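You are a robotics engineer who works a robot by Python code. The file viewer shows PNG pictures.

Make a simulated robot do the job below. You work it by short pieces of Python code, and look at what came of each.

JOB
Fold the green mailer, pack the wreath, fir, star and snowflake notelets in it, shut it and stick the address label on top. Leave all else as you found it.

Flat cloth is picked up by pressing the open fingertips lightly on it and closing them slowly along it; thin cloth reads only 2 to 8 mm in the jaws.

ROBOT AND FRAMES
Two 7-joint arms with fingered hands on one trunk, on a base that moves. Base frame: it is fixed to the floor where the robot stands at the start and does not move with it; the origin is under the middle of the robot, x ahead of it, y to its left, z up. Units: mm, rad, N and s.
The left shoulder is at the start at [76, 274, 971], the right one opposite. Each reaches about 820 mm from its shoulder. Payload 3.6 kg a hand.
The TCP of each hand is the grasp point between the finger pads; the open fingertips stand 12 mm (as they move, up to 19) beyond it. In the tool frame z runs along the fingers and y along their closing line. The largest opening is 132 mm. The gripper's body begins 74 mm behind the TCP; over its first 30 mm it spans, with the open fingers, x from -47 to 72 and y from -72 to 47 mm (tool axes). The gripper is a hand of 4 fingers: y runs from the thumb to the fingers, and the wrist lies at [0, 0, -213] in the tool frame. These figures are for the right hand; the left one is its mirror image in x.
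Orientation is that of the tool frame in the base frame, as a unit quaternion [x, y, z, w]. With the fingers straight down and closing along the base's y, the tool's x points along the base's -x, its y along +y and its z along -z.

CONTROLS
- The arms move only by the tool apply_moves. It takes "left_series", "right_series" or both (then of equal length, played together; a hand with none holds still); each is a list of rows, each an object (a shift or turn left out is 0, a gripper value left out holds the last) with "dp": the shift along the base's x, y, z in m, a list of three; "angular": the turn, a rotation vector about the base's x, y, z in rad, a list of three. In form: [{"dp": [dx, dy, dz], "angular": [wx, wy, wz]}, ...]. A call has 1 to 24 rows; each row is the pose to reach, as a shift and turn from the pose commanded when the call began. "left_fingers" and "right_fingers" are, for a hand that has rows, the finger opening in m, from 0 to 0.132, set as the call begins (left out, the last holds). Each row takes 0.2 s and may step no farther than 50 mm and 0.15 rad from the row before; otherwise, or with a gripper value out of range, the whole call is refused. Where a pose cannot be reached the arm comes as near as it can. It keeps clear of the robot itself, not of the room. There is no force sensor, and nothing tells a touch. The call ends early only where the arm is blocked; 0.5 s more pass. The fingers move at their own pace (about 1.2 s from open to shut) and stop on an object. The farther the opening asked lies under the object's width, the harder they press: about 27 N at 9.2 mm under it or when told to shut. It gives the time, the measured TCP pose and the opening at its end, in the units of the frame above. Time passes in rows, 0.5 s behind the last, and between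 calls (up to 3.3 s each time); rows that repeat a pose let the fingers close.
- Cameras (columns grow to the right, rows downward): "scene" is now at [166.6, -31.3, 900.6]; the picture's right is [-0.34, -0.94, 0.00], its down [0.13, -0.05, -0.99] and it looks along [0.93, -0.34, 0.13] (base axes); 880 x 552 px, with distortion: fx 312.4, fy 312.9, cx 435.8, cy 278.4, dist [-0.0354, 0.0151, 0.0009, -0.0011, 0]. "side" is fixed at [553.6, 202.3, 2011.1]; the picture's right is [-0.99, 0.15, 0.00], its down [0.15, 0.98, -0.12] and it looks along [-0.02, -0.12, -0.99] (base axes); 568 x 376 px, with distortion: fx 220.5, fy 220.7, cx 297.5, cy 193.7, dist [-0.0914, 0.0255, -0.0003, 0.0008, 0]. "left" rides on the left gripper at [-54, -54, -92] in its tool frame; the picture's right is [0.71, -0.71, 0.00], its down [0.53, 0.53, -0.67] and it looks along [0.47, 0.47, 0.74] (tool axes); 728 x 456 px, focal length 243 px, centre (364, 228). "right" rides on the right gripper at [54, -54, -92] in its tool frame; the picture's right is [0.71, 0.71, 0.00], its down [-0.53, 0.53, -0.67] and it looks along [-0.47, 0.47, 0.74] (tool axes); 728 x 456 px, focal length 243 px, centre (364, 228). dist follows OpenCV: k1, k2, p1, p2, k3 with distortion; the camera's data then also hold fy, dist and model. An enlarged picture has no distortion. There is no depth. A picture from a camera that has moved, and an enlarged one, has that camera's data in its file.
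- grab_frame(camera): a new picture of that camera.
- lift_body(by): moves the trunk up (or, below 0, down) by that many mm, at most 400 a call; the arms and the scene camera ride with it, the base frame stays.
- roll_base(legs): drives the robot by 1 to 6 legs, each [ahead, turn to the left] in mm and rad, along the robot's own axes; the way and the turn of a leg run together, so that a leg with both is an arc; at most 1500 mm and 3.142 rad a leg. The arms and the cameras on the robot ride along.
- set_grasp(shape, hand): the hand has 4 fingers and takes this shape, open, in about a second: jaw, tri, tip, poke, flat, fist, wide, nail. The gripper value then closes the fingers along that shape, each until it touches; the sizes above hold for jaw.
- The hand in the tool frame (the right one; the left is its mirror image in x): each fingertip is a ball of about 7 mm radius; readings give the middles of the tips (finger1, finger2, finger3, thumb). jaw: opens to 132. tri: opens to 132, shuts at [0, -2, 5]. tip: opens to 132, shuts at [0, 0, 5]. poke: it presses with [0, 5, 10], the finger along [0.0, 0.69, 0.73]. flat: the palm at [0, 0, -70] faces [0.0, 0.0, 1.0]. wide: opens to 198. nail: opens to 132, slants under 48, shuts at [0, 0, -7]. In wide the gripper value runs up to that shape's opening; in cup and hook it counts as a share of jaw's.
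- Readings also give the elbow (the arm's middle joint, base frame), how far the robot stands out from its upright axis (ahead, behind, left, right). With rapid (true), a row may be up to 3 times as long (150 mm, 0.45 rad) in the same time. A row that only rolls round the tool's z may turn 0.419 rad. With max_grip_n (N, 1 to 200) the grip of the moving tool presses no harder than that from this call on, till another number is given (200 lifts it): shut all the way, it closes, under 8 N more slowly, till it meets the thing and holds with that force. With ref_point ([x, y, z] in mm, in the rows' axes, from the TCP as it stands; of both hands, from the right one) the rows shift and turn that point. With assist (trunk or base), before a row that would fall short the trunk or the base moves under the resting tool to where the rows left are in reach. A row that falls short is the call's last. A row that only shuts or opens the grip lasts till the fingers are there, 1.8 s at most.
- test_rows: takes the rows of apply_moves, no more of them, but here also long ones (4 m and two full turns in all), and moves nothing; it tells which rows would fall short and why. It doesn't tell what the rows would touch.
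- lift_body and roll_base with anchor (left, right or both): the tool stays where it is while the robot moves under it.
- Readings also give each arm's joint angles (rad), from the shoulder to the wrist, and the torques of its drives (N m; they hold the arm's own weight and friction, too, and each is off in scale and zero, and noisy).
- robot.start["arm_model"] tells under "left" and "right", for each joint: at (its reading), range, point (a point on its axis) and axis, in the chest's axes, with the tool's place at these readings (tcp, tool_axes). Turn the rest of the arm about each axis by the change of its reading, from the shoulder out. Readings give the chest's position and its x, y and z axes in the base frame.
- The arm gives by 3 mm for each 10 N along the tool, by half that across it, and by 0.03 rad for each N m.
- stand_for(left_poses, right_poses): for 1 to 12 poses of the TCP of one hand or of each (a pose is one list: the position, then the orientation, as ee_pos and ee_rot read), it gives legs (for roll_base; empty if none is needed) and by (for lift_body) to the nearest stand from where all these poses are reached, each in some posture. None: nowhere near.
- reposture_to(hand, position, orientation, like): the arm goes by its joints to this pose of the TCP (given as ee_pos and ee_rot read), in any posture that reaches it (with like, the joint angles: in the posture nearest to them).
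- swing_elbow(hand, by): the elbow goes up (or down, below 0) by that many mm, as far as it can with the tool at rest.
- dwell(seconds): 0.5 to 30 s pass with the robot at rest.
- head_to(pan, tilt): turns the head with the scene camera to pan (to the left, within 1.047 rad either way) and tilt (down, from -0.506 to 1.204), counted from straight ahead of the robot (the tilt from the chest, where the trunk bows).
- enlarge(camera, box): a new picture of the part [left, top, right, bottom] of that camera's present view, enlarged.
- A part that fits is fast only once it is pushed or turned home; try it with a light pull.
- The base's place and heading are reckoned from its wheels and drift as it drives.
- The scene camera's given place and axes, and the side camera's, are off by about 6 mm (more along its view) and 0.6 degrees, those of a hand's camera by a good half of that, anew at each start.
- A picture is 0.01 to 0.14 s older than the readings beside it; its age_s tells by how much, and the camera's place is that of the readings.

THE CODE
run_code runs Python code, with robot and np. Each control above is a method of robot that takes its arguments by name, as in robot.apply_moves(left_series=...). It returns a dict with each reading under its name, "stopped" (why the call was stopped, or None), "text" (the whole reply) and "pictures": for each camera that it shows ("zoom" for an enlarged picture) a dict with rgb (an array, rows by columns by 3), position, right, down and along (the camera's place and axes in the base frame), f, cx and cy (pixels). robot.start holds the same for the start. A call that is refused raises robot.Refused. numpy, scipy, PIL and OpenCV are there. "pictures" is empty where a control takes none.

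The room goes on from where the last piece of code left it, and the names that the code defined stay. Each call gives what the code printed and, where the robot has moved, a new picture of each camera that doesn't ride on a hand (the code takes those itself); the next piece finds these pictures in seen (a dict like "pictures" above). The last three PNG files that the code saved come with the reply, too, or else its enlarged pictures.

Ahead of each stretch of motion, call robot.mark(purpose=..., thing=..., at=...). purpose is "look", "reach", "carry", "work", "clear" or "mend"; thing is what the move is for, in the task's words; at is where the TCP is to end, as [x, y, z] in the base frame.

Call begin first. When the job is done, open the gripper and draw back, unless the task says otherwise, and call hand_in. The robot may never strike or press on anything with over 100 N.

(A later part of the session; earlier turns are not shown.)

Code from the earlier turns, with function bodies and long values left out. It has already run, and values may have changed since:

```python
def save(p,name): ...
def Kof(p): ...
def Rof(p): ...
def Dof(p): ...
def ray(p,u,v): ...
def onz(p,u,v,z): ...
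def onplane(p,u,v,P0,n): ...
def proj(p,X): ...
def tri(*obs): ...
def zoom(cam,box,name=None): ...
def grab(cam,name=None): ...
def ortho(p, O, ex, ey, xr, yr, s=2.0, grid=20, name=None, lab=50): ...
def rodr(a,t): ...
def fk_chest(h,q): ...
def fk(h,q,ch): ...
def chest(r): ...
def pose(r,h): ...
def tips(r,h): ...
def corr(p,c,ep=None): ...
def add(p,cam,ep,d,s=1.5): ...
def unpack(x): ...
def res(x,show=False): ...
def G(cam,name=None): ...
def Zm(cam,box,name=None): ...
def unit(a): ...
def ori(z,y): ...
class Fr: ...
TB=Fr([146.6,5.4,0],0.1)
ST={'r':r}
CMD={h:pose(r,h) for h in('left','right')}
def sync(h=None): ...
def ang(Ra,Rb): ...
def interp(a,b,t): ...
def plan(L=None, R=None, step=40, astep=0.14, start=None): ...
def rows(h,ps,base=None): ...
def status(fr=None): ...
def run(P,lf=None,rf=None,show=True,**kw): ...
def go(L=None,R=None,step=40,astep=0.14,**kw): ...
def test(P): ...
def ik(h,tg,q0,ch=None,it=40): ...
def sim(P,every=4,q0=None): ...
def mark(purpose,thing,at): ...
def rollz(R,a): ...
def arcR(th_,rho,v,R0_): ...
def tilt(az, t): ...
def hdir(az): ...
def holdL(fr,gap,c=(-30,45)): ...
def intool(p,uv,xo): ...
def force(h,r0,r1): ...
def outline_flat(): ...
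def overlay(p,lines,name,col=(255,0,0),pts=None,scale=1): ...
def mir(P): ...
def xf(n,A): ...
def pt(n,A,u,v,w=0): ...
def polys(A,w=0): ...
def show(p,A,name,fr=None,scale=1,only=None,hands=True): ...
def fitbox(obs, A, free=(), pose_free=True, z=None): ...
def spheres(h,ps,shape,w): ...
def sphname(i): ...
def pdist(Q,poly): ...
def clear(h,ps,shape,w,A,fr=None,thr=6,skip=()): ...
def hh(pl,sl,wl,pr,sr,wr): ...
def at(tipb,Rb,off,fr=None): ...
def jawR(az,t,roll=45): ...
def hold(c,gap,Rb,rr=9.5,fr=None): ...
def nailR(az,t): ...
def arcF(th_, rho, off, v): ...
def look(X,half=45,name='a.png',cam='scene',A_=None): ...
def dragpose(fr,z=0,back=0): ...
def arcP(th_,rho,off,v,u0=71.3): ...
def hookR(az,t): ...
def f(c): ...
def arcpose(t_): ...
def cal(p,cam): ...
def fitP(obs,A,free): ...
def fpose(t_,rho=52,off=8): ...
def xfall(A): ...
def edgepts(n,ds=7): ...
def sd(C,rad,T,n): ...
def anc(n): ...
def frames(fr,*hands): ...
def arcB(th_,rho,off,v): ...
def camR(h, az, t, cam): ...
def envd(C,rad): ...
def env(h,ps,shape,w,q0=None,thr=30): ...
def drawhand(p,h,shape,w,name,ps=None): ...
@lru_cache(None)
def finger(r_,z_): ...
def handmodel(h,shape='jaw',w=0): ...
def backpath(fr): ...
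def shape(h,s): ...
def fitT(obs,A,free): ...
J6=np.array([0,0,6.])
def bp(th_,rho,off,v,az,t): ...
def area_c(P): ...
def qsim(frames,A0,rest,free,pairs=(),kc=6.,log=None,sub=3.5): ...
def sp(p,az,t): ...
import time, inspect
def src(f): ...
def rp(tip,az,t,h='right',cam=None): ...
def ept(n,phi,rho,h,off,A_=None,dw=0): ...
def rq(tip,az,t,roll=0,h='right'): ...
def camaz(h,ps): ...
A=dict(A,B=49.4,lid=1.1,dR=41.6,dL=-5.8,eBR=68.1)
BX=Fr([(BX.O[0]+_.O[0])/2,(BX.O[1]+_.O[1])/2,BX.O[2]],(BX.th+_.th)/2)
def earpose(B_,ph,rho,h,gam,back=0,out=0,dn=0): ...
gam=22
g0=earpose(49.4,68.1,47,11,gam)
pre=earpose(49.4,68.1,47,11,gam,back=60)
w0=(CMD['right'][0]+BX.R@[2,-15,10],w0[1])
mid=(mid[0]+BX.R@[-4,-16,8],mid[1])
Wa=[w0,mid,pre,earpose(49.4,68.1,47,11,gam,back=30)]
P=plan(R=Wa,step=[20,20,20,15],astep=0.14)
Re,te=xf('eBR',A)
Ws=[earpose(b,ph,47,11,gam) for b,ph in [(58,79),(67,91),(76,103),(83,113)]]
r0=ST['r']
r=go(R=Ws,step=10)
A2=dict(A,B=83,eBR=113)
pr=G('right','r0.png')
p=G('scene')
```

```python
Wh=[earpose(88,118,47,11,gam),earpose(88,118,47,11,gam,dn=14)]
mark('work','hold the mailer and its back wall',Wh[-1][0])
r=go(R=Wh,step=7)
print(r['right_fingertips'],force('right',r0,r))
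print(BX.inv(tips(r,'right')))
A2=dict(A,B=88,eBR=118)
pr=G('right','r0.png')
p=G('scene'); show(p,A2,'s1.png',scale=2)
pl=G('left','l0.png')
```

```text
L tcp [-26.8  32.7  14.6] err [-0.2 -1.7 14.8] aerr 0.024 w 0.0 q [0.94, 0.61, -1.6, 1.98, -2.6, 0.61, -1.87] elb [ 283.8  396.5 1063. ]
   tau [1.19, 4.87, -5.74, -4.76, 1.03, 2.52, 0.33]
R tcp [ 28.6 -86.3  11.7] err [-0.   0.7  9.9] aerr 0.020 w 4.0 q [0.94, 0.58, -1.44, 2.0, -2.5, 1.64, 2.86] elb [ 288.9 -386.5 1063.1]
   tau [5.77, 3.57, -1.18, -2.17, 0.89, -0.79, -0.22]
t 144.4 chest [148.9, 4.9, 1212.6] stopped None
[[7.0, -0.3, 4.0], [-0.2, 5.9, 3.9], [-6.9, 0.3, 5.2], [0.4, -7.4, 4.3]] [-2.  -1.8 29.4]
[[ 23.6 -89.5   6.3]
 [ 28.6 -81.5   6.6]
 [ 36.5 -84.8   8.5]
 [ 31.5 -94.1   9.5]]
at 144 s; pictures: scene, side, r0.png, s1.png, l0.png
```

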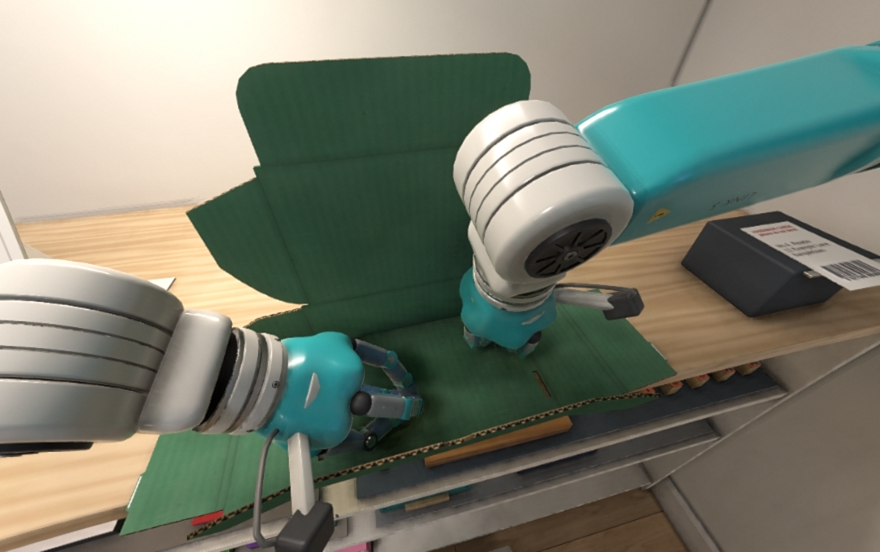

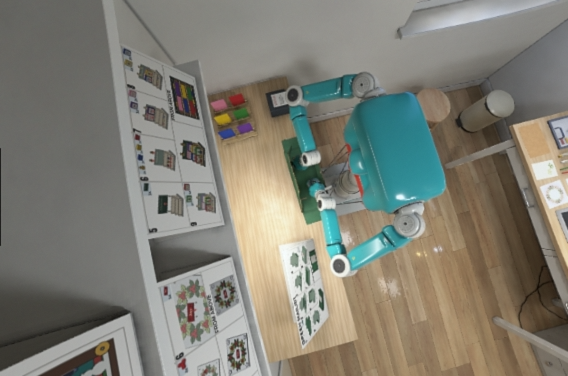

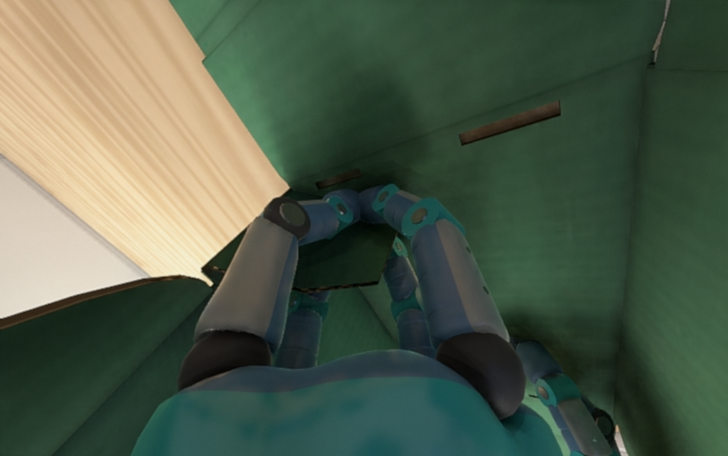

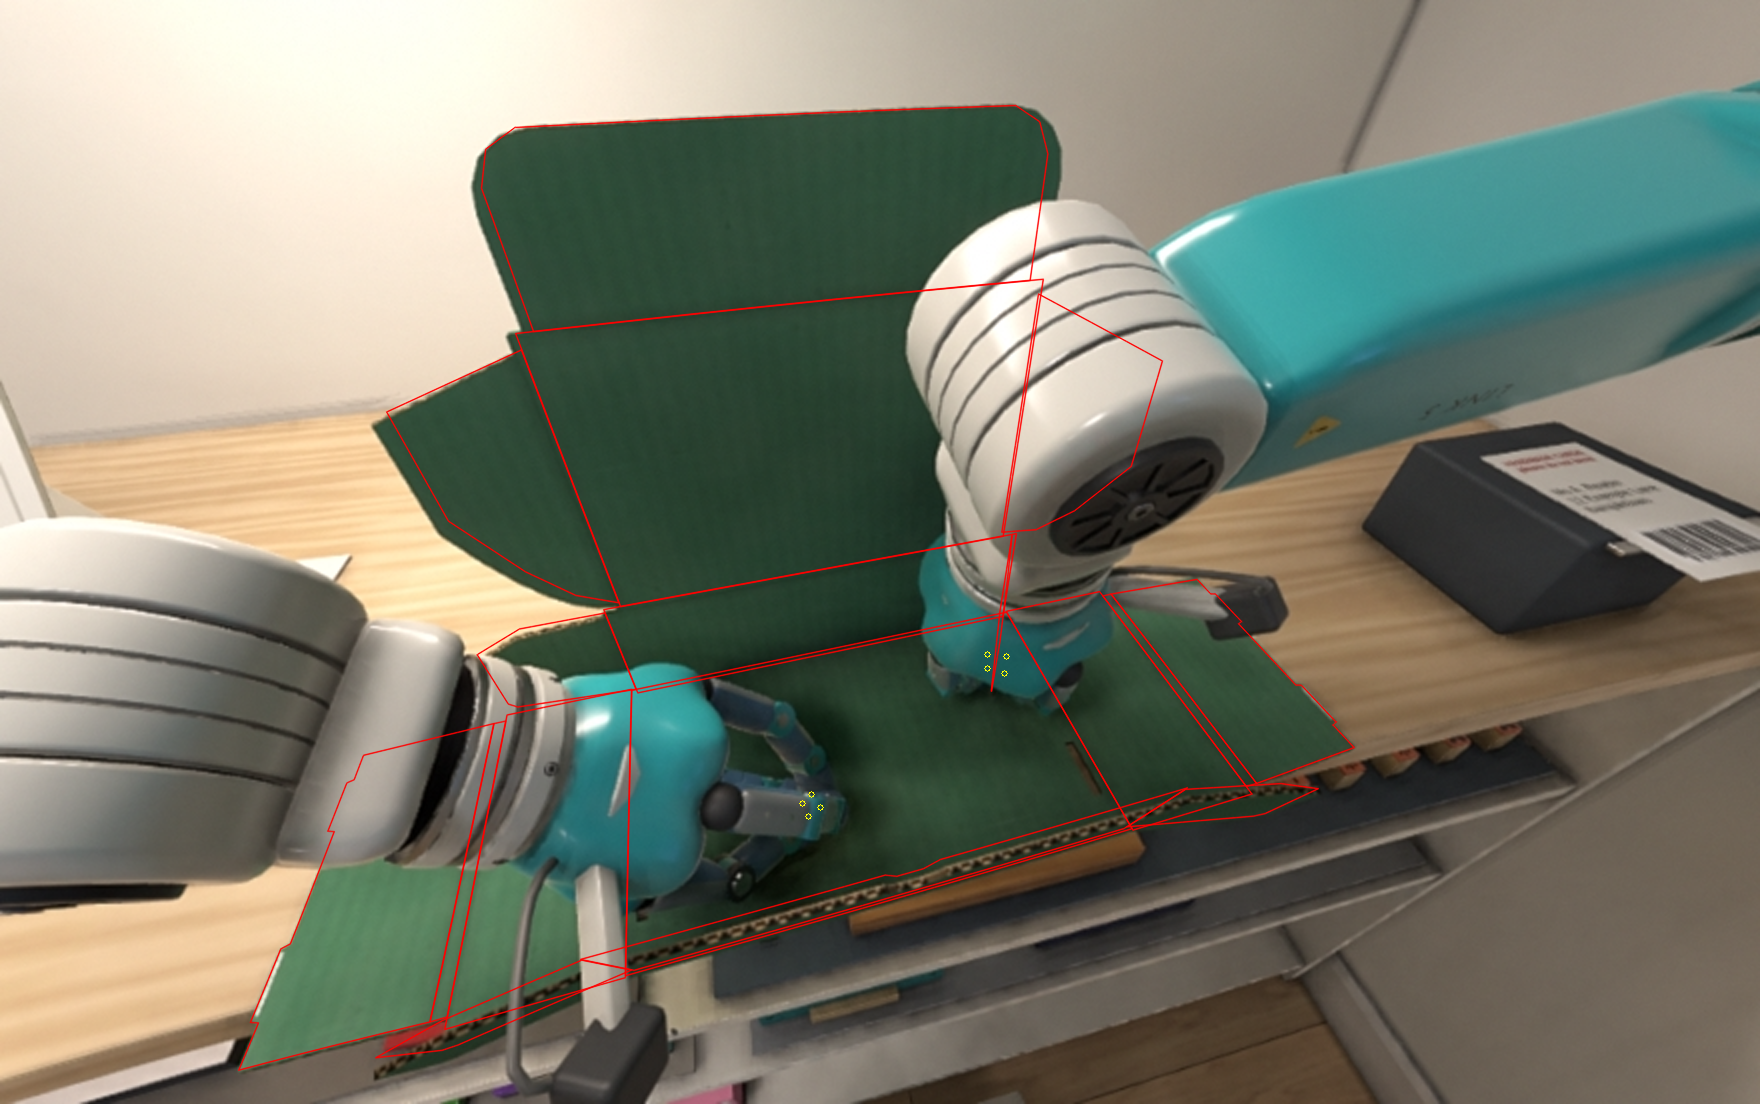

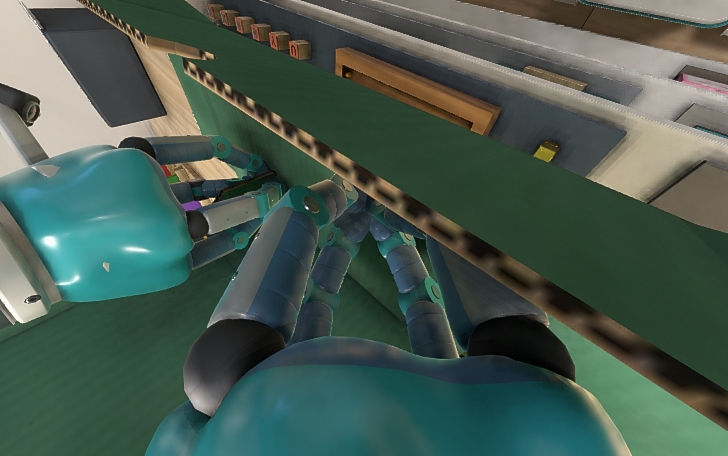

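```python
Z1=look(BX([70,135,75]),55,'z1.png',A_=A2)
Z2=look(BX([70,110,190]),60,'z2.png',A_=A2)
Z3=look(BX([-60,-150,10]),80,'z3.png',A_=A2)
```

```text
at 144 s; pictures: z1.png, z2.png, z3.png
```

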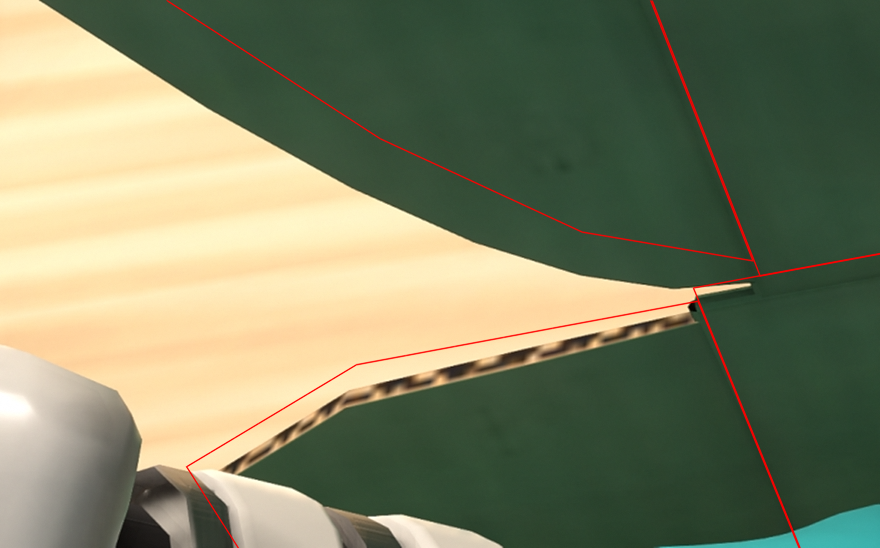

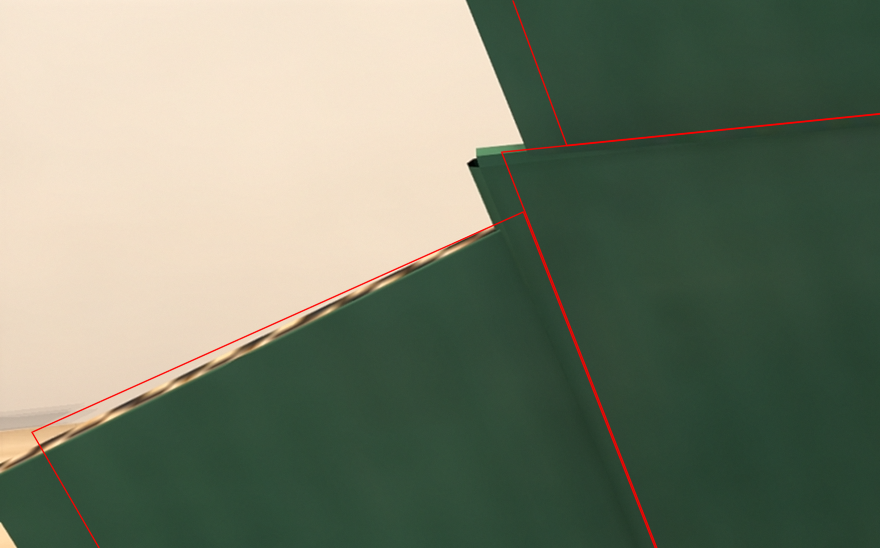

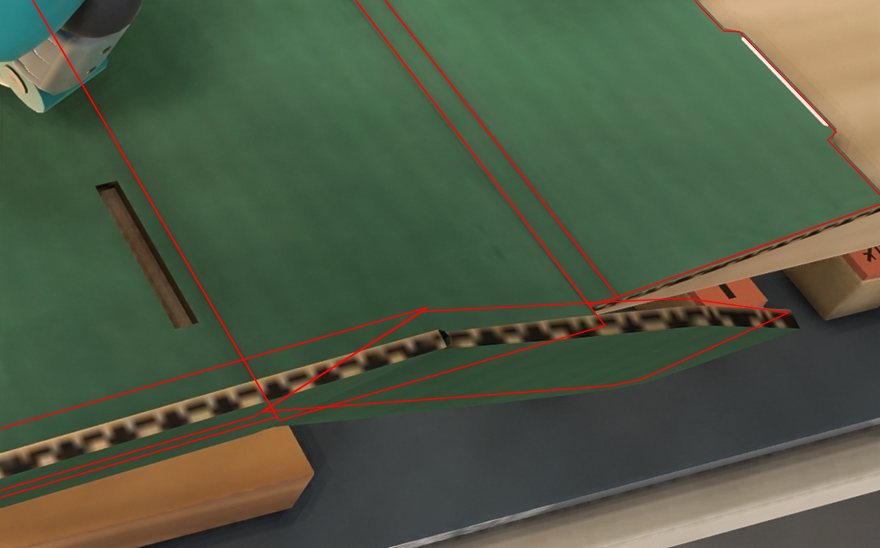

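```python
obs=[(Z1,(697,303),'B',(136.3,110,0)),(Z1,(346,406),'eBL',(131.2,151.6,0)),(Z1,(693,321),'eBL',(134,110,0)),(Z2,(477,157),'lid',(273,102,0)),(Z2,(498,231),'dL',(267,102,0)),
(p,(373/2,426/2),'dL',(248,157,0)),(Z3,(146,255),'base',(-37.8,-106.5,0)),(Z3,(441,331),'F',(-136,-110,0)),(Z3,(790,312),'eFR',(-117.9,-176.7,0)),(p,(1354/2,747/2),'iR',(-65,-247.4,0)),(p,(241/2,1070/2),'iL',(-65,247.4,0)),(p,(640/2,912/2),'base',(-46,106.5,0))]
fr_,An=fitbox(obs,A2,free=('B','lid','dL','eBL','F','eFR'))
print(pt('lid',An,136.3+68,102,0),pt('B',An,136.3,110,0),pt('dL',An,200,115,0))
```

```text
res [-1.2  0.4 -0.3 -0.   0.2 -0.4  1.8  1.9  2.3 -0.2  0.5  0.1 -0.4  0.  -0.4  0.2 -0.5  0.3 -0.4  0.1 -2.8  1.3  0.5 -3.2] shift [-0.6  0.3  0. ] dth 0.06 deg {'B': 90.1, 'lid': -0.4, 'dL': 1.7, 'eBL': 1.2, 'F': 74.8, 'eFR': -8.1}
[ 70.  102.  131.5] [ 69.7 110.   63.5] [ 69.6 114.9 127.2]
at 144 s; pictures: none, as the robot has not moved
```

```python
A=dict(An); BX=fr_
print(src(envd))
def lq(tip,az,t,cam=190): return at(tip,camR('left',az,t,hdir(cam)),J6)
L0=CMD['left']
LU=[(L0[0]+[0,0,34],L0[1]),lq([-10,95,60],102,42),lq([25,165,78],104,42),lq([70,188,66],106,44),lq([100,180,42],106,45)]
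LB_=[lq(ept('eBL',ph,rho,h,off),az,t,az+90) for ph,rho,h,off,az,t in [(0,52,30,22,105,45),(20,48,30,15,103,44),(45,48,31,15,100,43),(70,48,32,15,98,41),(95,48,32,15,96,37),(120,48,33,15,98,31),(143,48,34,15,106,26)]]
LBr=[LB_[5],LB_[4],lq(ept('eBL',64,52,36,22),100,38)]
LT=[lq([-25,180,76],97,40),lq([-78,188,84],94,40,184),lq([-110,178,64],92,38,182)]
LF=[lq(ept('eFL',ph,rho,h,off,dw=dw),az,t,az+90) for ph,rho,h,off,dw,az,t in [(-6,50,38,28,0,92,38),(12,48,36,15,3,92,38),(36,48,34,15,5,92,38),(62,48,32,15,4,90,38),(90,48,30,15,0,86,36),(116,48,28,15,-4,80,33),(138,48,26,15,-7,72,30)]]
LFr=[LF[5],LF[4],lq(ept('eFL',62,52,34,22,dw=-5),95,36,190)]
W=LU+LB_+LBr+LT+LF+LFr
for w in W: print(np.round(BX.inv(w[0]+w[1]@J6)),end=' ')
P=plan(L=W,step=[20,35,35,25,20]+[16]*10+[30,30,25,22]+[16]*9)
print(len(P['left']))
env('left',P['left'],'jaw',0,thr=60)
Rp=pose(ST['r'],'right')
print(min((int(hh(w,'jaw',0,Rp,'jaw',4).split()[-1]),i) for i,w in enumerate(P['left'])))
fs=frames(BX,('left',P['left'][1:],'jaw',0))
t0=time.time()
hist,rest=qsim(fs,A,dict(A),['lid','dL','eBL','F','eFL'],log=2)
print(time.time()-t0)
```

```text
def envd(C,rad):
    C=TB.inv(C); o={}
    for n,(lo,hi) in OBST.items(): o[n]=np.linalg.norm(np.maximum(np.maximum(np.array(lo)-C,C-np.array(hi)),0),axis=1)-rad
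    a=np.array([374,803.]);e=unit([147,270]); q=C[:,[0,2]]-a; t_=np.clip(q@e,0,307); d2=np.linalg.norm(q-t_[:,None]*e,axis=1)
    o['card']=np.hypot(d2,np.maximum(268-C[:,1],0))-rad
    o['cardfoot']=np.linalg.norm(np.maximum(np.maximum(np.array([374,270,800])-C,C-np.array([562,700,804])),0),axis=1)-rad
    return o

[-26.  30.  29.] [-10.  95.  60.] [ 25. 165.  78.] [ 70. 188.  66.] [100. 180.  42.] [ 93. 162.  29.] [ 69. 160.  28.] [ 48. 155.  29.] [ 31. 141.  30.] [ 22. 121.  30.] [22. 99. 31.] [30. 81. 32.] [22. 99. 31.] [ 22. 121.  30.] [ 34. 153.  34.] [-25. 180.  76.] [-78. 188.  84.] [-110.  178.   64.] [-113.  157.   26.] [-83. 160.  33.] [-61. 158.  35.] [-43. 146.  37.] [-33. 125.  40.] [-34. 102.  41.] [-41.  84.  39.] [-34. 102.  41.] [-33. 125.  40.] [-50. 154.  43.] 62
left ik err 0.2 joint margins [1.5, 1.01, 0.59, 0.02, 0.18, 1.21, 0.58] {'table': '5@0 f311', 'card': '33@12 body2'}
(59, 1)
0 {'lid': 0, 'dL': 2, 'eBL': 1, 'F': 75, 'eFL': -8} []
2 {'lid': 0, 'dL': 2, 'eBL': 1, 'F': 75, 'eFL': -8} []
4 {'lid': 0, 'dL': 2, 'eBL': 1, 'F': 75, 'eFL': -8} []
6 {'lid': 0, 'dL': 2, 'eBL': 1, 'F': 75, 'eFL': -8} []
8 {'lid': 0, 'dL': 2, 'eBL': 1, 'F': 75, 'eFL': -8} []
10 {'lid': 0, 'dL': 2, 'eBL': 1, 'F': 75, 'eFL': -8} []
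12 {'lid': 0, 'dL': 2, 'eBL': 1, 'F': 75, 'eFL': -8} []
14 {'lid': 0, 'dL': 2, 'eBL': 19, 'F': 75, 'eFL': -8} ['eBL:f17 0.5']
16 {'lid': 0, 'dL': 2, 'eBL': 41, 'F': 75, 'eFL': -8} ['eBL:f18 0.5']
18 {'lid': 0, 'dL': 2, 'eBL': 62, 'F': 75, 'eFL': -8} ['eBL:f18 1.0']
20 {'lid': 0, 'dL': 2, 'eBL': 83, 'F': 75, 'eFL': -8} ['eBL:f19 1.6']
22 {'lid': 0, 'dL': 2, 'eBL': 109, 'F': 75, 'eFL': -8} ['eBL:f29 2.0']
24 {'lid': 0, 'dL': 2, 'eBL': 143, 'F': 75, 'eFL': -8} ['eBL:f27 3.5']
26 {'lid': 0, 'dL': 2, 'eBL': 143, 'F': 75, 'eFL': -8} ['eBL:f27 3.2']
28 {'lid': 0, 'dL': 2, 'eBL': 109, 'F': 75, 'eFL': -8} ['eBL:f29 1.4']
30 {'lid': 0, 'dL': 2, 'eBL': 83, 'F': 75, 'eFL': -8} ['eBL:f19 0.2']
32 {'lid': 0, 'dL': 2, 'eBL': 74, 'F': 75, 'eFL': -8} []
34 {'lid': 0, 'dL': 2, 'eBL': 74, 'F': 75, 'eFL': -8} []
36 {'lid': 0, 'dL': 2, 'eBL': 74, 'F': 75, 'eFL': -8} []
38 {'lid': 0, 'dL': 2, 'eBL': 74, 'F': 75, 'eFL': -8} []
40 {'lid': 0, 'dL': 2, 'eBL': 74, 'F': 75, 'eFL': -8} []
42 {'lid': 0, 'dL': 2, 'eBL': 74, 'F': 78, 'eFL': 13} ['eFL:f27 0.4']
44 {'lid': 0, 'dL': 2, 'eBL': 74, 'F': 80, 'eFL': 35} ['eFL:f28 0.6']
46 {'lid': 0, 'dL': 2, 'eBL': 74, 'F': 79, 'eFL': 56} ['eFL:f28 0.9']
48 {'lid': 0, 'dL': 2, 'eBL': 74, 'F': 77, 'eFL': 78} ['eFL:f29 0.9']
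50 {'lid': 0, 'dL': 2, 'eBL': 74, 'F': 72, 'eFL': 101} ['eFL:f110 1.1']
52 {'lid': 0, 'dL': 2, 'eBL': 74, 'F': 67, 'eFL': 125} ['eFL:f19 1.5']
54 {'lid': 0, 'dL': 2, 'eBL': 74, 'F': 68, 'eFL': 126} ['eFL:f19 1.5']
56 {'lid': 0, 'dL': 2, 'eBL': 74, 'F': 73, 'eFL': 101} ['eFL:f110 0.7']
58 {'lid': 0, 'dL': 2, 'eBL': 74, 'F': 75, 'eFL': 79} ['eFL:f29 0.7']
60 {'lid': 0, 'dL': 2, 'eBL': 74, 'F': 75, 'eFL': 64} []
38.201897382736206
at 144 s; pictures: none, as the robot has not moved
```

```python
LB_=[lq(ept('eBL',ph,rho,h,off),az,t,az+90) for ph,rho,h,off,az,t in [(0,52,30,22,105,45),(20,48,30,15,102,44),(45,48,31,15,96,42),(70,48,32,15,88,38),(95,48,33,15,78,33),(116,48,34,15,72,28),(130,48,34,15,74,24)]]
LBr=[LB_[5],LB_[4],lq(ept('eBL',64,52,36,22),90,38,180)]
LT=[lq([-25,180,76],86,40,178),lq([-78,188,84],82,40,174),lq([-110,178,64],82,38,172)]
LF=[lq(ept('eFL',ph,rho,h,off,dw=dw),az,t,az+90) for ph,rho,h,off,dw,az,t in [(-8,50,36,31,0,82,38),(10,48,36,15,3,84,38),(36,48,34,15,5,86,38),(62,48,32,15,4,86,38),(90,48,30,15,0,84,36),(116,48,28,15,-4,80,33),(138,48,26,15,-7,72,30)]]
LFr=[LF[5],LF[4],lq(ept('eFL',62,52,34,22,dw=-5),95,36,190)]
W=LU+LB_+LBr+LT+LF+LFr
P=plan(L=W,step=[20,35,35,25,20]+[16]*10+[30,30,25,22]+[16]*9)
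print(len(P['left']))
env('left',P['left'],'jaw',0,thr=60)
fs=frames(BX,('left',P['left'][10:45],'jaw',0))
hist,rest=qsim(fs,A,dict(A),['lid','dL','eBL','F','eFL'],log=2)
print(max(h['eBL'] for h in hist))
test(P)
```

```text
62
left ik err 0.2 joint margins [1.02, 0.61, 0.02, 0.08, 0.3, 1.36, 0.6] {'table': '5@0 f311', 'card': '33@12 body2'}
0 {'lid': 0, 'dL': 2, 'eBL': 1, 'F': 75, 'eFL': -8} []
2 {'lid': 0, 'dL': 2, 'eBL': 1, 'F': 75, 'eFL': -8} []
4 {'lid': 0, 'dL': 2, 'eBL': 6, 'F': 75, 'eFL': -8} ['eBL:th7 0.2']
6 {'lid': 0, 'dL': 2, 'eBL': 31, 'F': 75, 'eFL': -8} ['eBL:f17 0.6']
8 {'lid': 0, 'dL': 2, 'eBL': 51, 'F': 75, 'eFL': -8} ['eBL:f18 0.8']
10 {'lid': 0, 'dL': 2, 'eBL': 71, 'F': 75, 'eFL': -8} ['eBL:f19 1.1']
12 {'lid': 0, 'dL': 2, 'eBL': 98, 'F': 75, 'eFL': -8} ['eBL:f28 1.7']
14 {'lid': -4, 'dL': -4, 'eBL': 130, 'F': 75, 'eFL': -8} ['eBL:f27 2.9', 'dL:b 0.4']
16 {'lid': -4, 'dL': -3, 'eBL': 130, 'F': 75, 'eFL': -8} ['eBL:f27 2.5', 'dL:b 0.4']
18 {'lid': 0, 'dL': 2, 'eBL': 98, 'F': 75, 'eFL': -8} ['eBL:f28 1.2']
20 {'lid': 0, 'dL': 2, 'eBL': 70, 'F': 75, 'eFL': -8} []
22 {'lid': 0, 'dL': 2, 'eBL': 69, 'F': 75, 'eFL': -8} []
24 {'lid': 0, 'dL': 2, 'eBL': 69, 'F': 75, 'eFL': -8} []
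26 {'lid': 0, 'dL': 2, 'eBL': 69, 'F': 75, 'eFL': -8} []
28 {'lid': 0, 'dL': 2, 'eBL': 69, 'F': 75, 'eFL': -8} []
30 {'lid': 0, 'dL': 2, 'eBL': 69, 'F': 75, 'eFL': -6} []
32 {'lid': 0, 'dL': 2, 'eBL': 69, 'F': 79, 'eFL': 3} ['eFL:f26 1.5']
34 {'lid': 0, 'dL': 2, 'eBL': 69, 'F': 80, 'eFL': 25} ['eFL:f27 0.6']
145.5486594907848
every row is in reach
left fingertips at the last pose, as now bent (base frame): [[406.0, 128.0, 850.0], [413.0, 131.0, 850.0], [412.0, 136.0, 845.0], [406.0, 134.0, 846.0]]
at 144 s; pictures: scene, side
```

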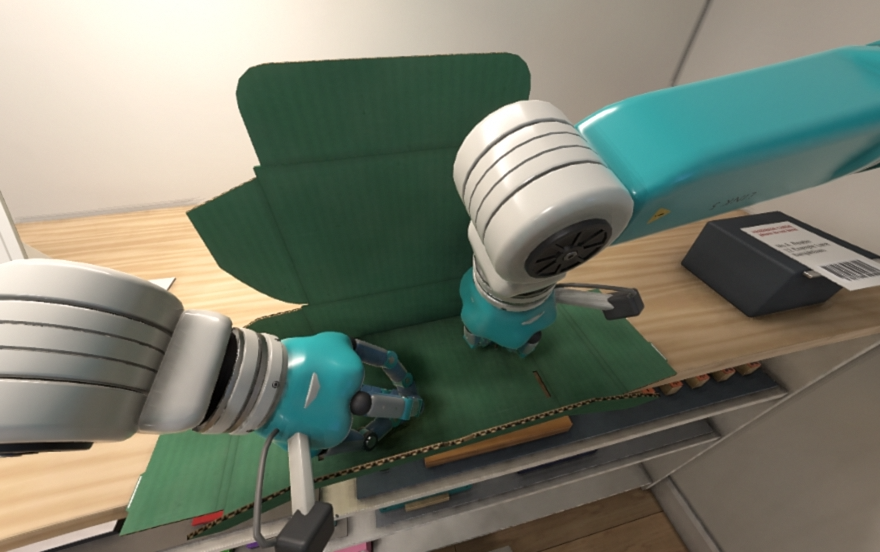

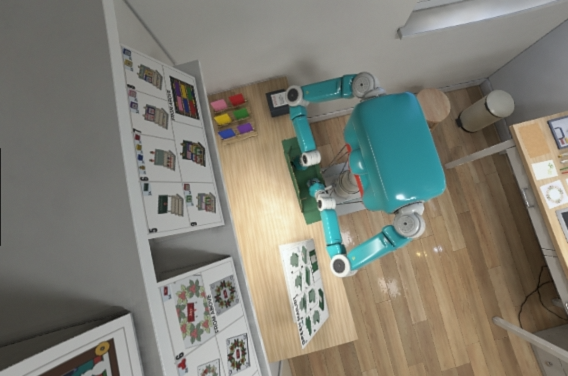

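```python
mark('reach','left back ear of the mailer',LB_[0][0])
r=go(L=LU+LB_[:1],step=[20,35,35,25,20,16])
p=G('scene'); show(p,A,'s1.png',scale=2)
pl=G('left','l0.png')
```

```text
L tcp [ 90.  165.5  32.8] err [-2.2 -0.6  0. ] aerr 0.007 w 0.0 q [1.18, 0.95, -1.81, 1.87, -2.17, 0.15, -2.12] elb [ 282.8  467.4 1168.5]
   tau [10.17, 5.27, 3.49, -1.06, -0.02, -0.57, 0.18]
R tcp [ 29.4 -86.6  11.6] err [0.3 0.7 9.8] aerr 0.014 w 4.1 q [0.94, 0.58, -1.44, 2.0, -2.5, 1.64, 2.86] elb [ 288.9 -386.5 1063.1]
   tau [5.84, 4.26, -1.38, -2.69, 0.24, -0.47, -0.17]
t 148.6 chest [148.5, 4.4, 1212.0] stopped None
at 149 s; pictures: scene, side, s1.png, l0.png
```

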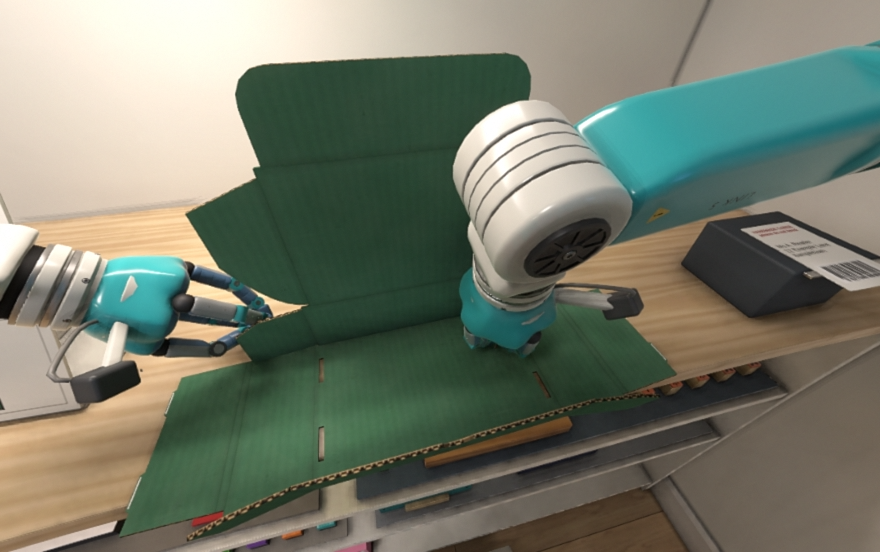

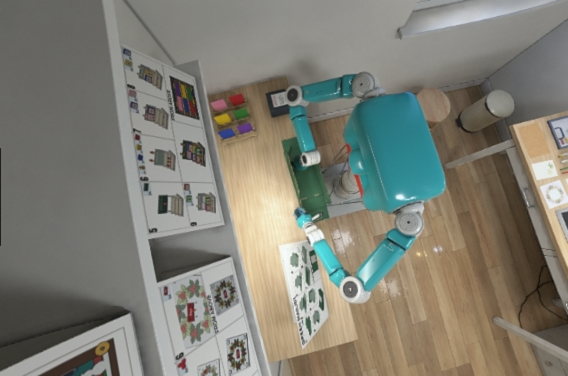

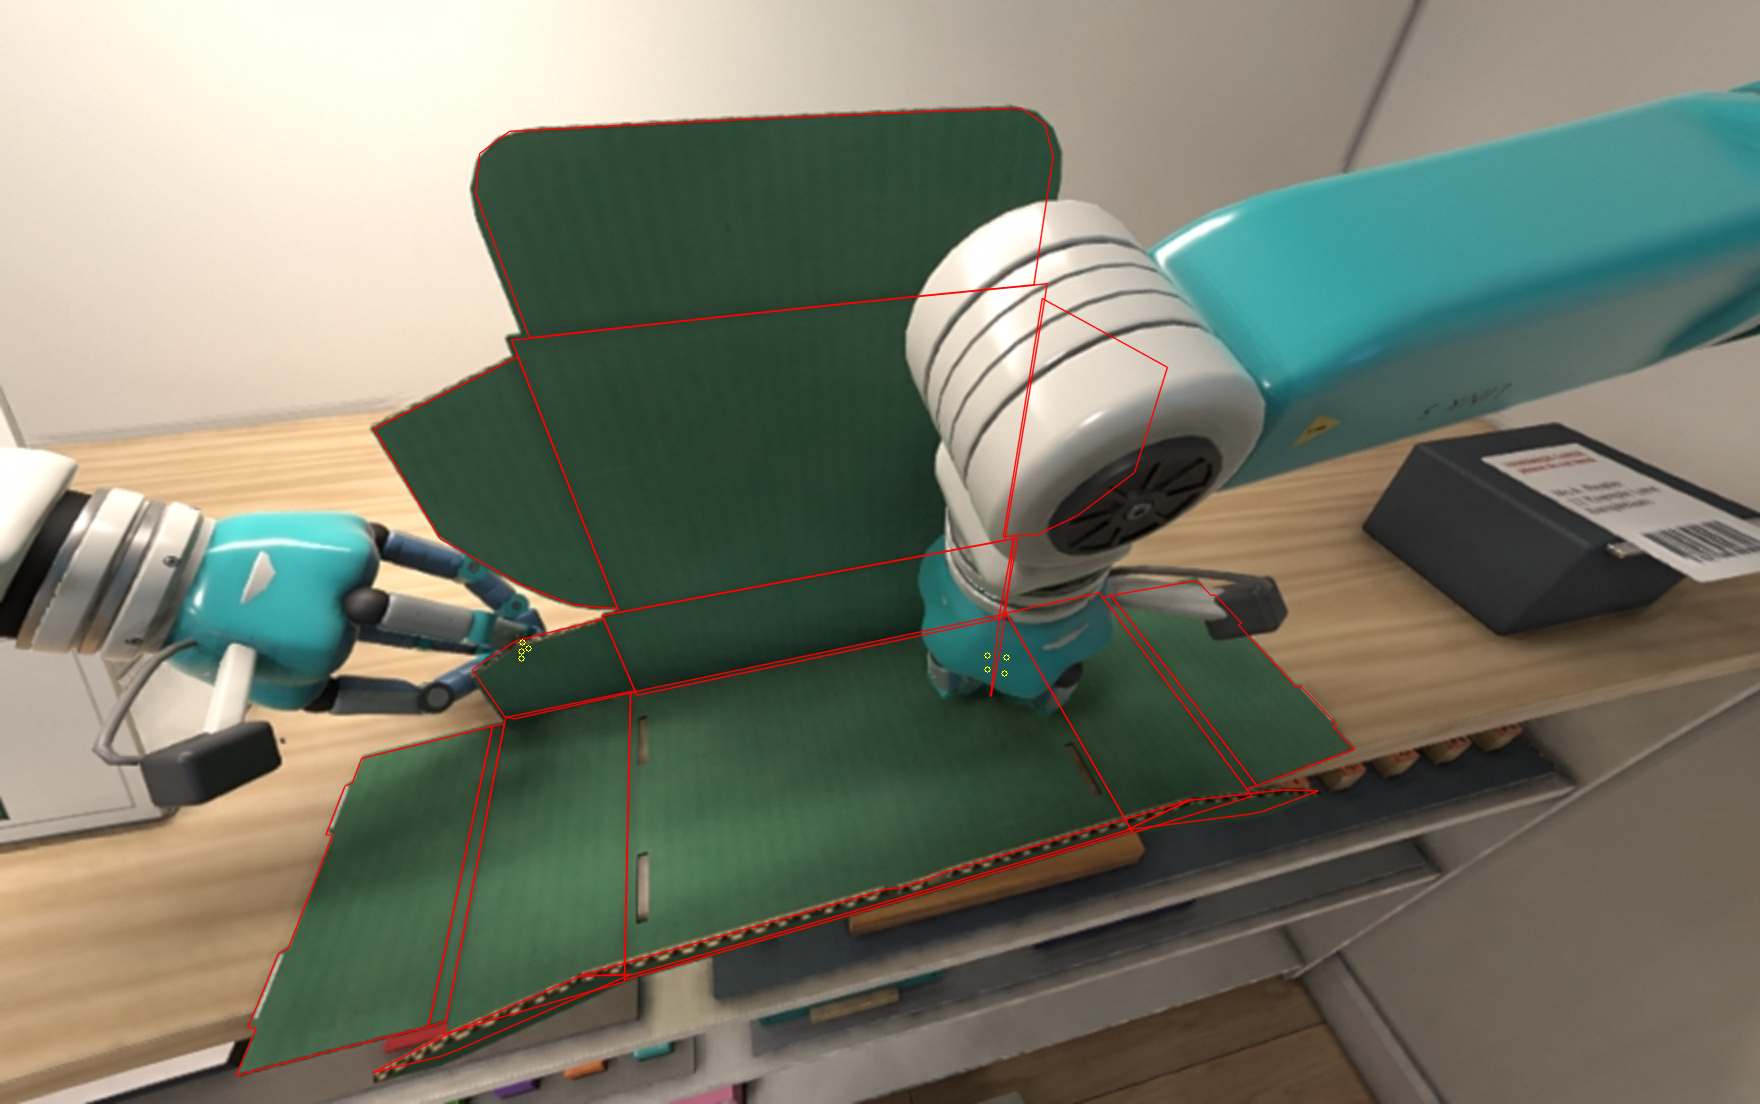

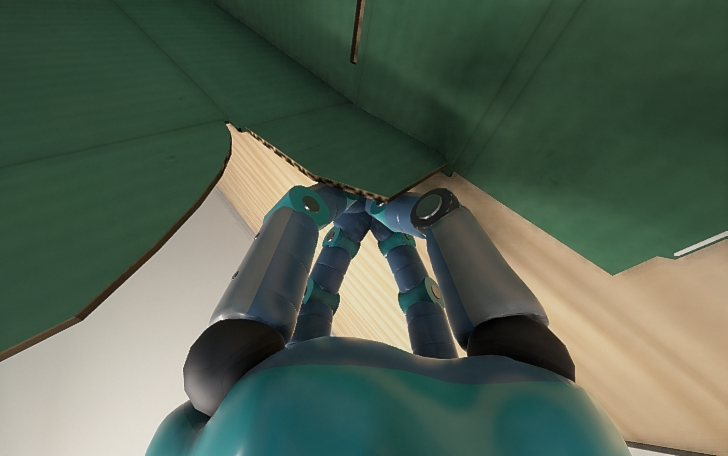

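```python
mark('work','left back ear of the mailer',LB_[-1][0])
r=go(L=LB_[1:]+LBr,step=16)
A=dict(A,eBL=68)
p=G('scene'); show(p,A,'s1.png',scale=2)
pl=G('left','l0.png')
```

```text
L tcp [ 34.2 156.2  39.9] err [ 0.1 -0.1  0.7] aerr 0.004 w 0.0 q [1.47, 0.85, -2.14, 1.97, -2.07, 0.08, -2.2] elb [ 321.2  425.8 1229.8]
   tau [10.33, 5.06, 3.15, -1.54, -0.13, -0.48, 0.18]
R tcp [ 29.2 -86.7  12.5] err [ 0.1  0.7 10.7] aerr 0.014 w 4.1 q [0.94, 0.57, -1.44, 1.99, -2.5, 1.64, 2.86] elb [ 292.  -388.8 1065.3]
   tau [5.21, 3.34, -1.72, -1.58, 0.86, -0.58, -0.23]
t 152.4 chest [150.7, 5.9, 1213.3] stopped None
at 152 s; pictures: scene, side, s1.png, l0.png
```

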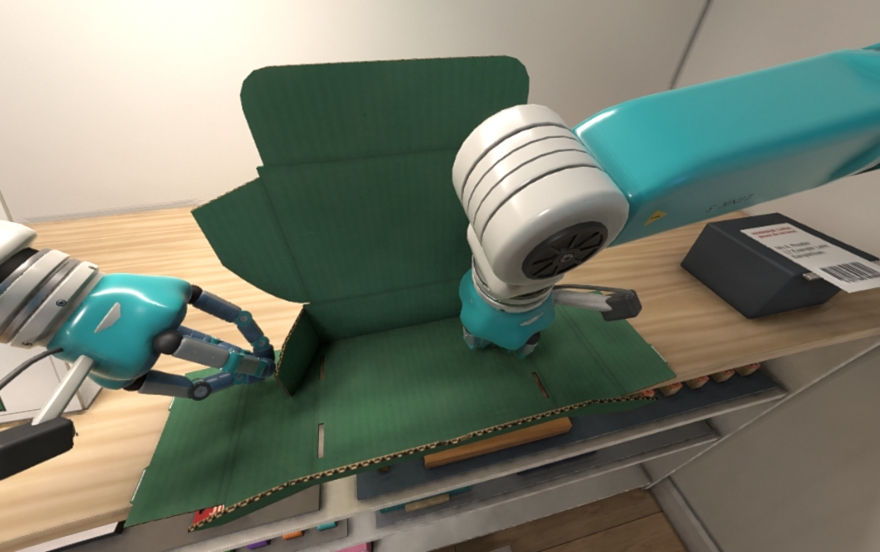

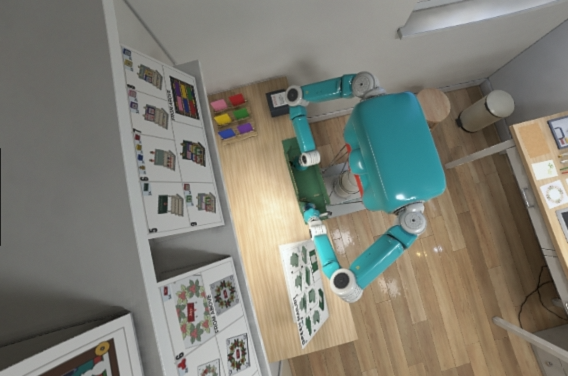

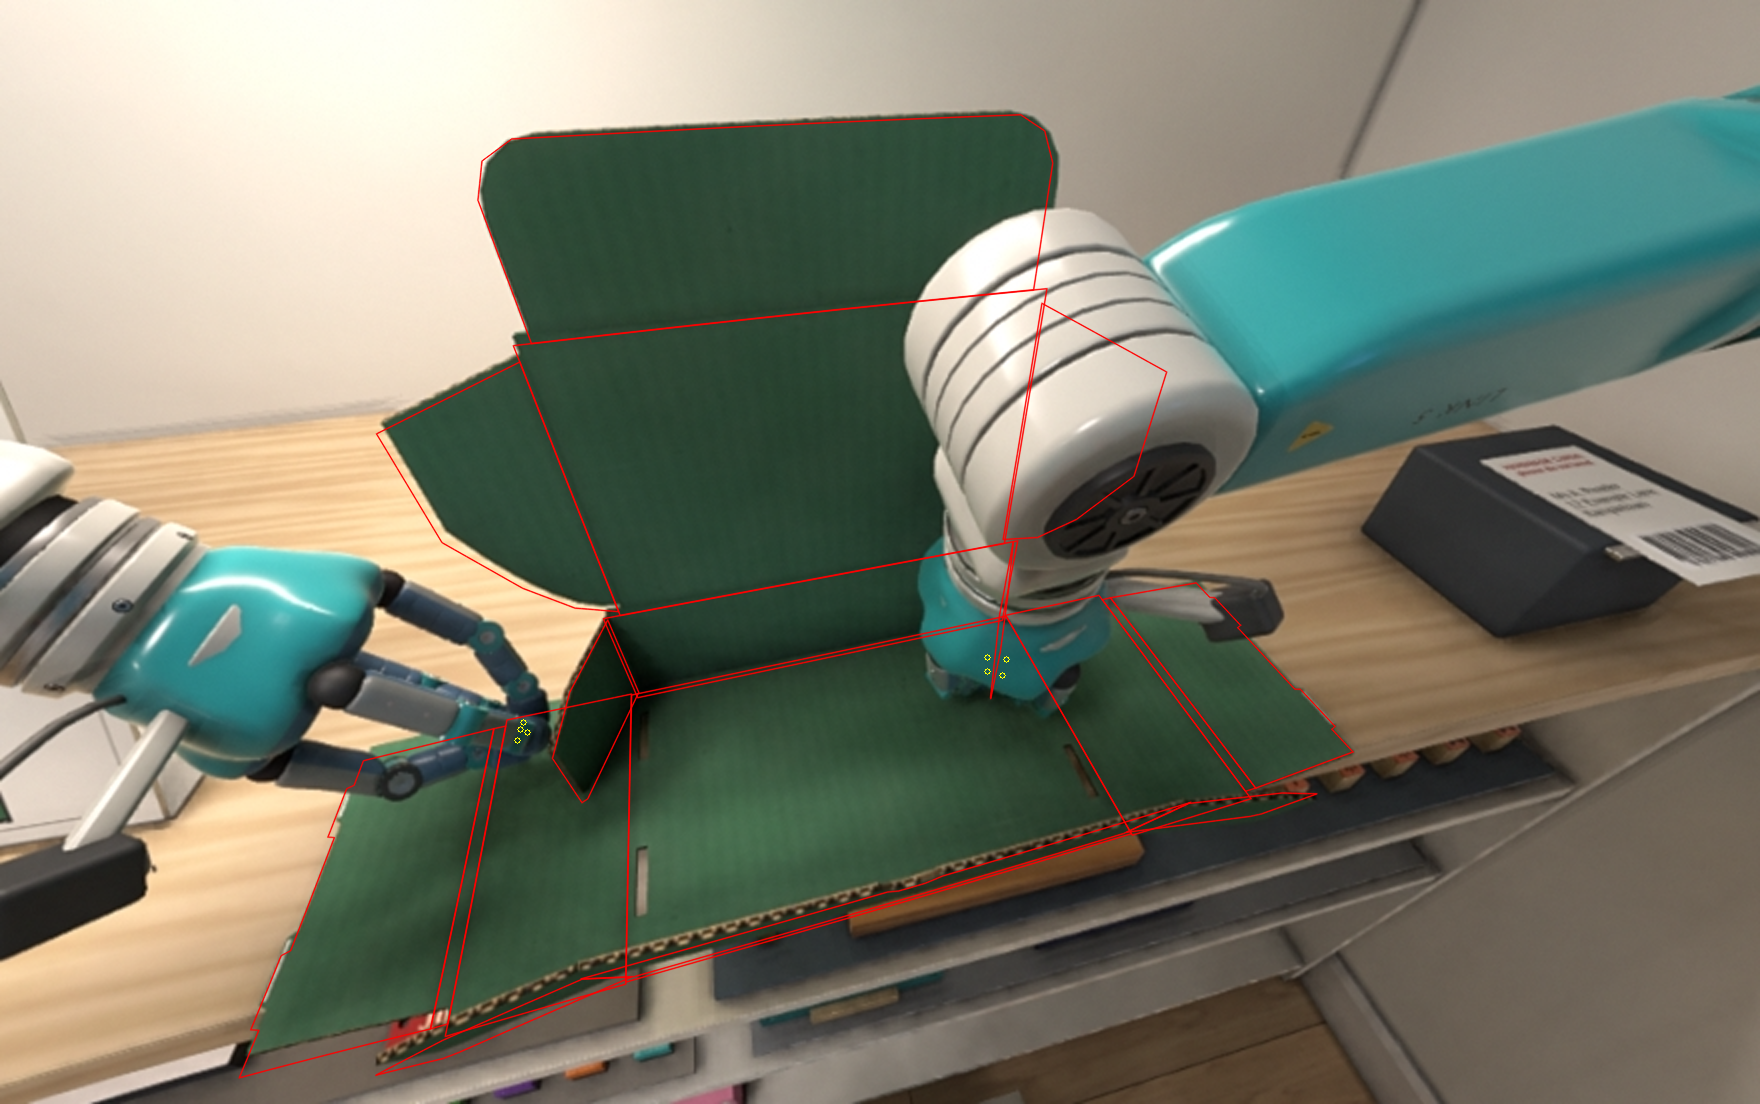

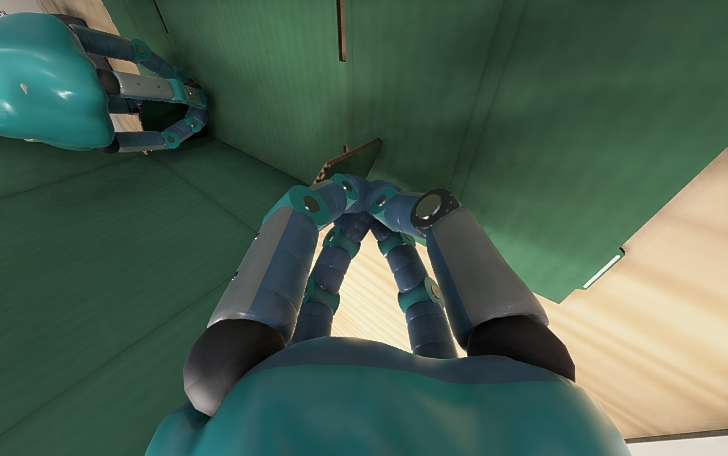

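```python
Z1=look(BX([-30,130,10]),80,'z1.png',A_=A)
Z2=look(BX([-60,-150,10]),80,'z2.png',A_=A)
Z3=look(BX([-80,200,10]),80,'z3.png',A_=A)
```

```text
at 152 s; pictures: z1.png, z2.png, z3.png
```

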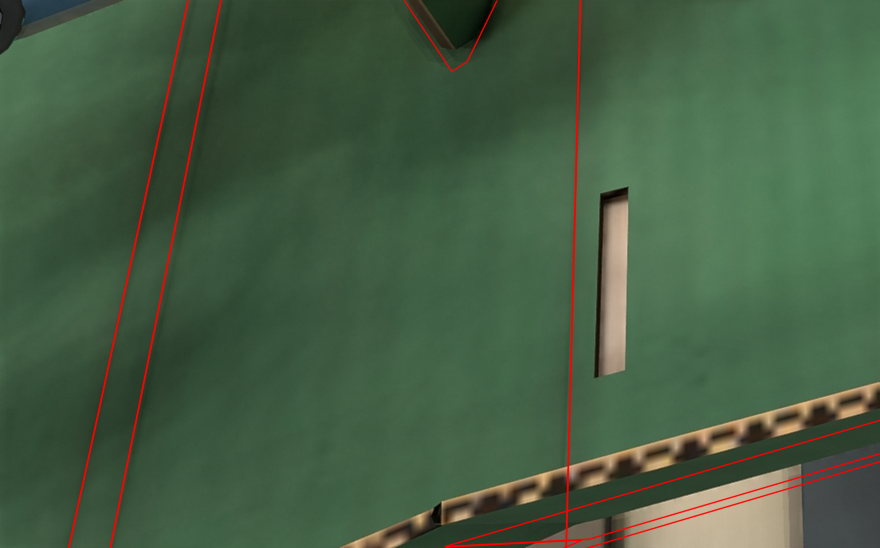

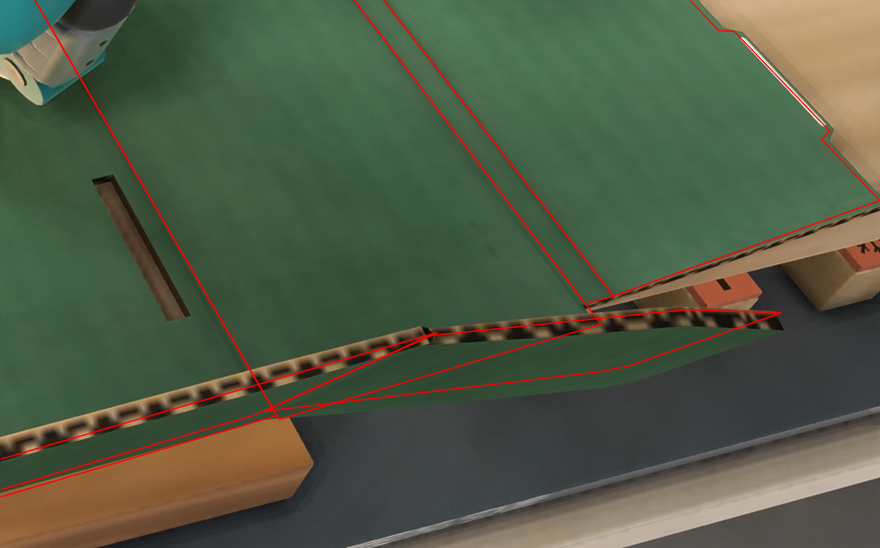

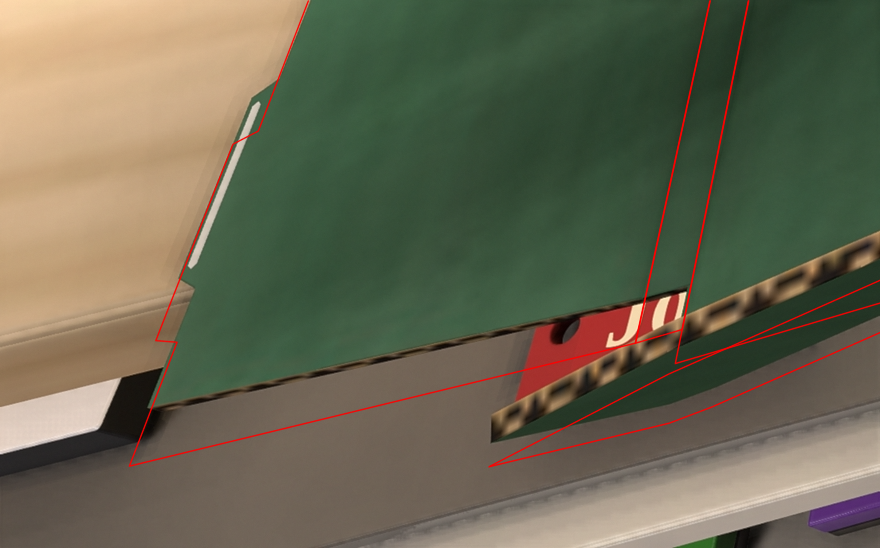

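```python
obs=[(Z1,(612,282),'base',(-37.8,106.5,0)),(Z2,(140,249),'base',(-37.8,-106.5,0)),(Z3,(148,408),'iL',(-65,247.4,0)),(Z3,(687,289),'sL',(-68,178.7,0)),(Z3,(252,98),'iL',(-25,250.4,0)),(Z3,(180,278),'iL',(-50,250.4,0)),
(Z2,(832,130),'iR',(-50,-250.4,0)),(Z2,(740,31),'iR',(-25,-250.4,0)),(Z1,(442,502),'F',(-136,110,0)),(Z2,(422,327),'F',(-136,-110,0)),(Z3,(491,414),'eFL',(-117.9,176.7,0)),(Z1,(456,48),'eBL',(78,176.7,0)),
(p,(514/2,337/2),'lid',(273,102,0)),(p,(383/2,425/2),'dL',(248,157,0)),(p,(609/2,612/2),'B',(136.3,110,0))]
fr_,An=fitbox(obs,A,free=('B','lid','dL','eBL','F','eFL'))
BXold=BX; BX=fr_; A=An
print(TB.inv(BX.O),np.degrees(BX.th-TB.th))
for X_ in [(-72,165,0),(-68,190,0),(-66,230,0),(-72,-165,0)]: print(X_,277-TB.inv(BX(np.array(X_,float)))[0])
print(TB.inv(onz(Z3,(190,289),799.8)),TB.inv(onz(Z3,(5,333),799.8)),TB.inv(onz(Z3,(5,350),799.8)))
```

```text
res [-0.  -0.3  0.1 -0.7 -0.2 -0.3 -0.2 -1.  -0.2 -0.4 -1.2  1.5 -0.3  0.9 -0.8  0.5 -0.5  0.3  0.4 -0.6  0.7  0.   0.  -0.1  2.5  1.1  0.5  0.3 -1.8 -0.1] shift [ 3.  -0.3  0. ] dth -0.85 deg {'B': 90.9, 'lid': -1.6, 'dL': 2.0, 'eBL': 67.7, 'F': 74.9, 'eFL': -7.9}
[334.5 -51.3 802.8] 1.8572424077548084
(-72, 165, 0) 19.789503900750674
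(-68, 190, 0) 16.601838149130003
(-66, 230, 0) 15.899261538751603
(-72, -165, 0) 9.094428715567858
Traceback (most recent call last):
  File "code123", line 8, in <module>
    print(TB.inv(onz(Z3,(190,289),799.8)),TB.inv(onz(Z3,(5,333),799.8)),TB.inv(onz(Z3,(5,350),799.8)))
                 ~~~^^^^^^^^^^^^^^^^^^^^
TypeError: onz() missing 1 required positional argument: 'z'
at 152 s; pictures: none, as the robot has not moved
```

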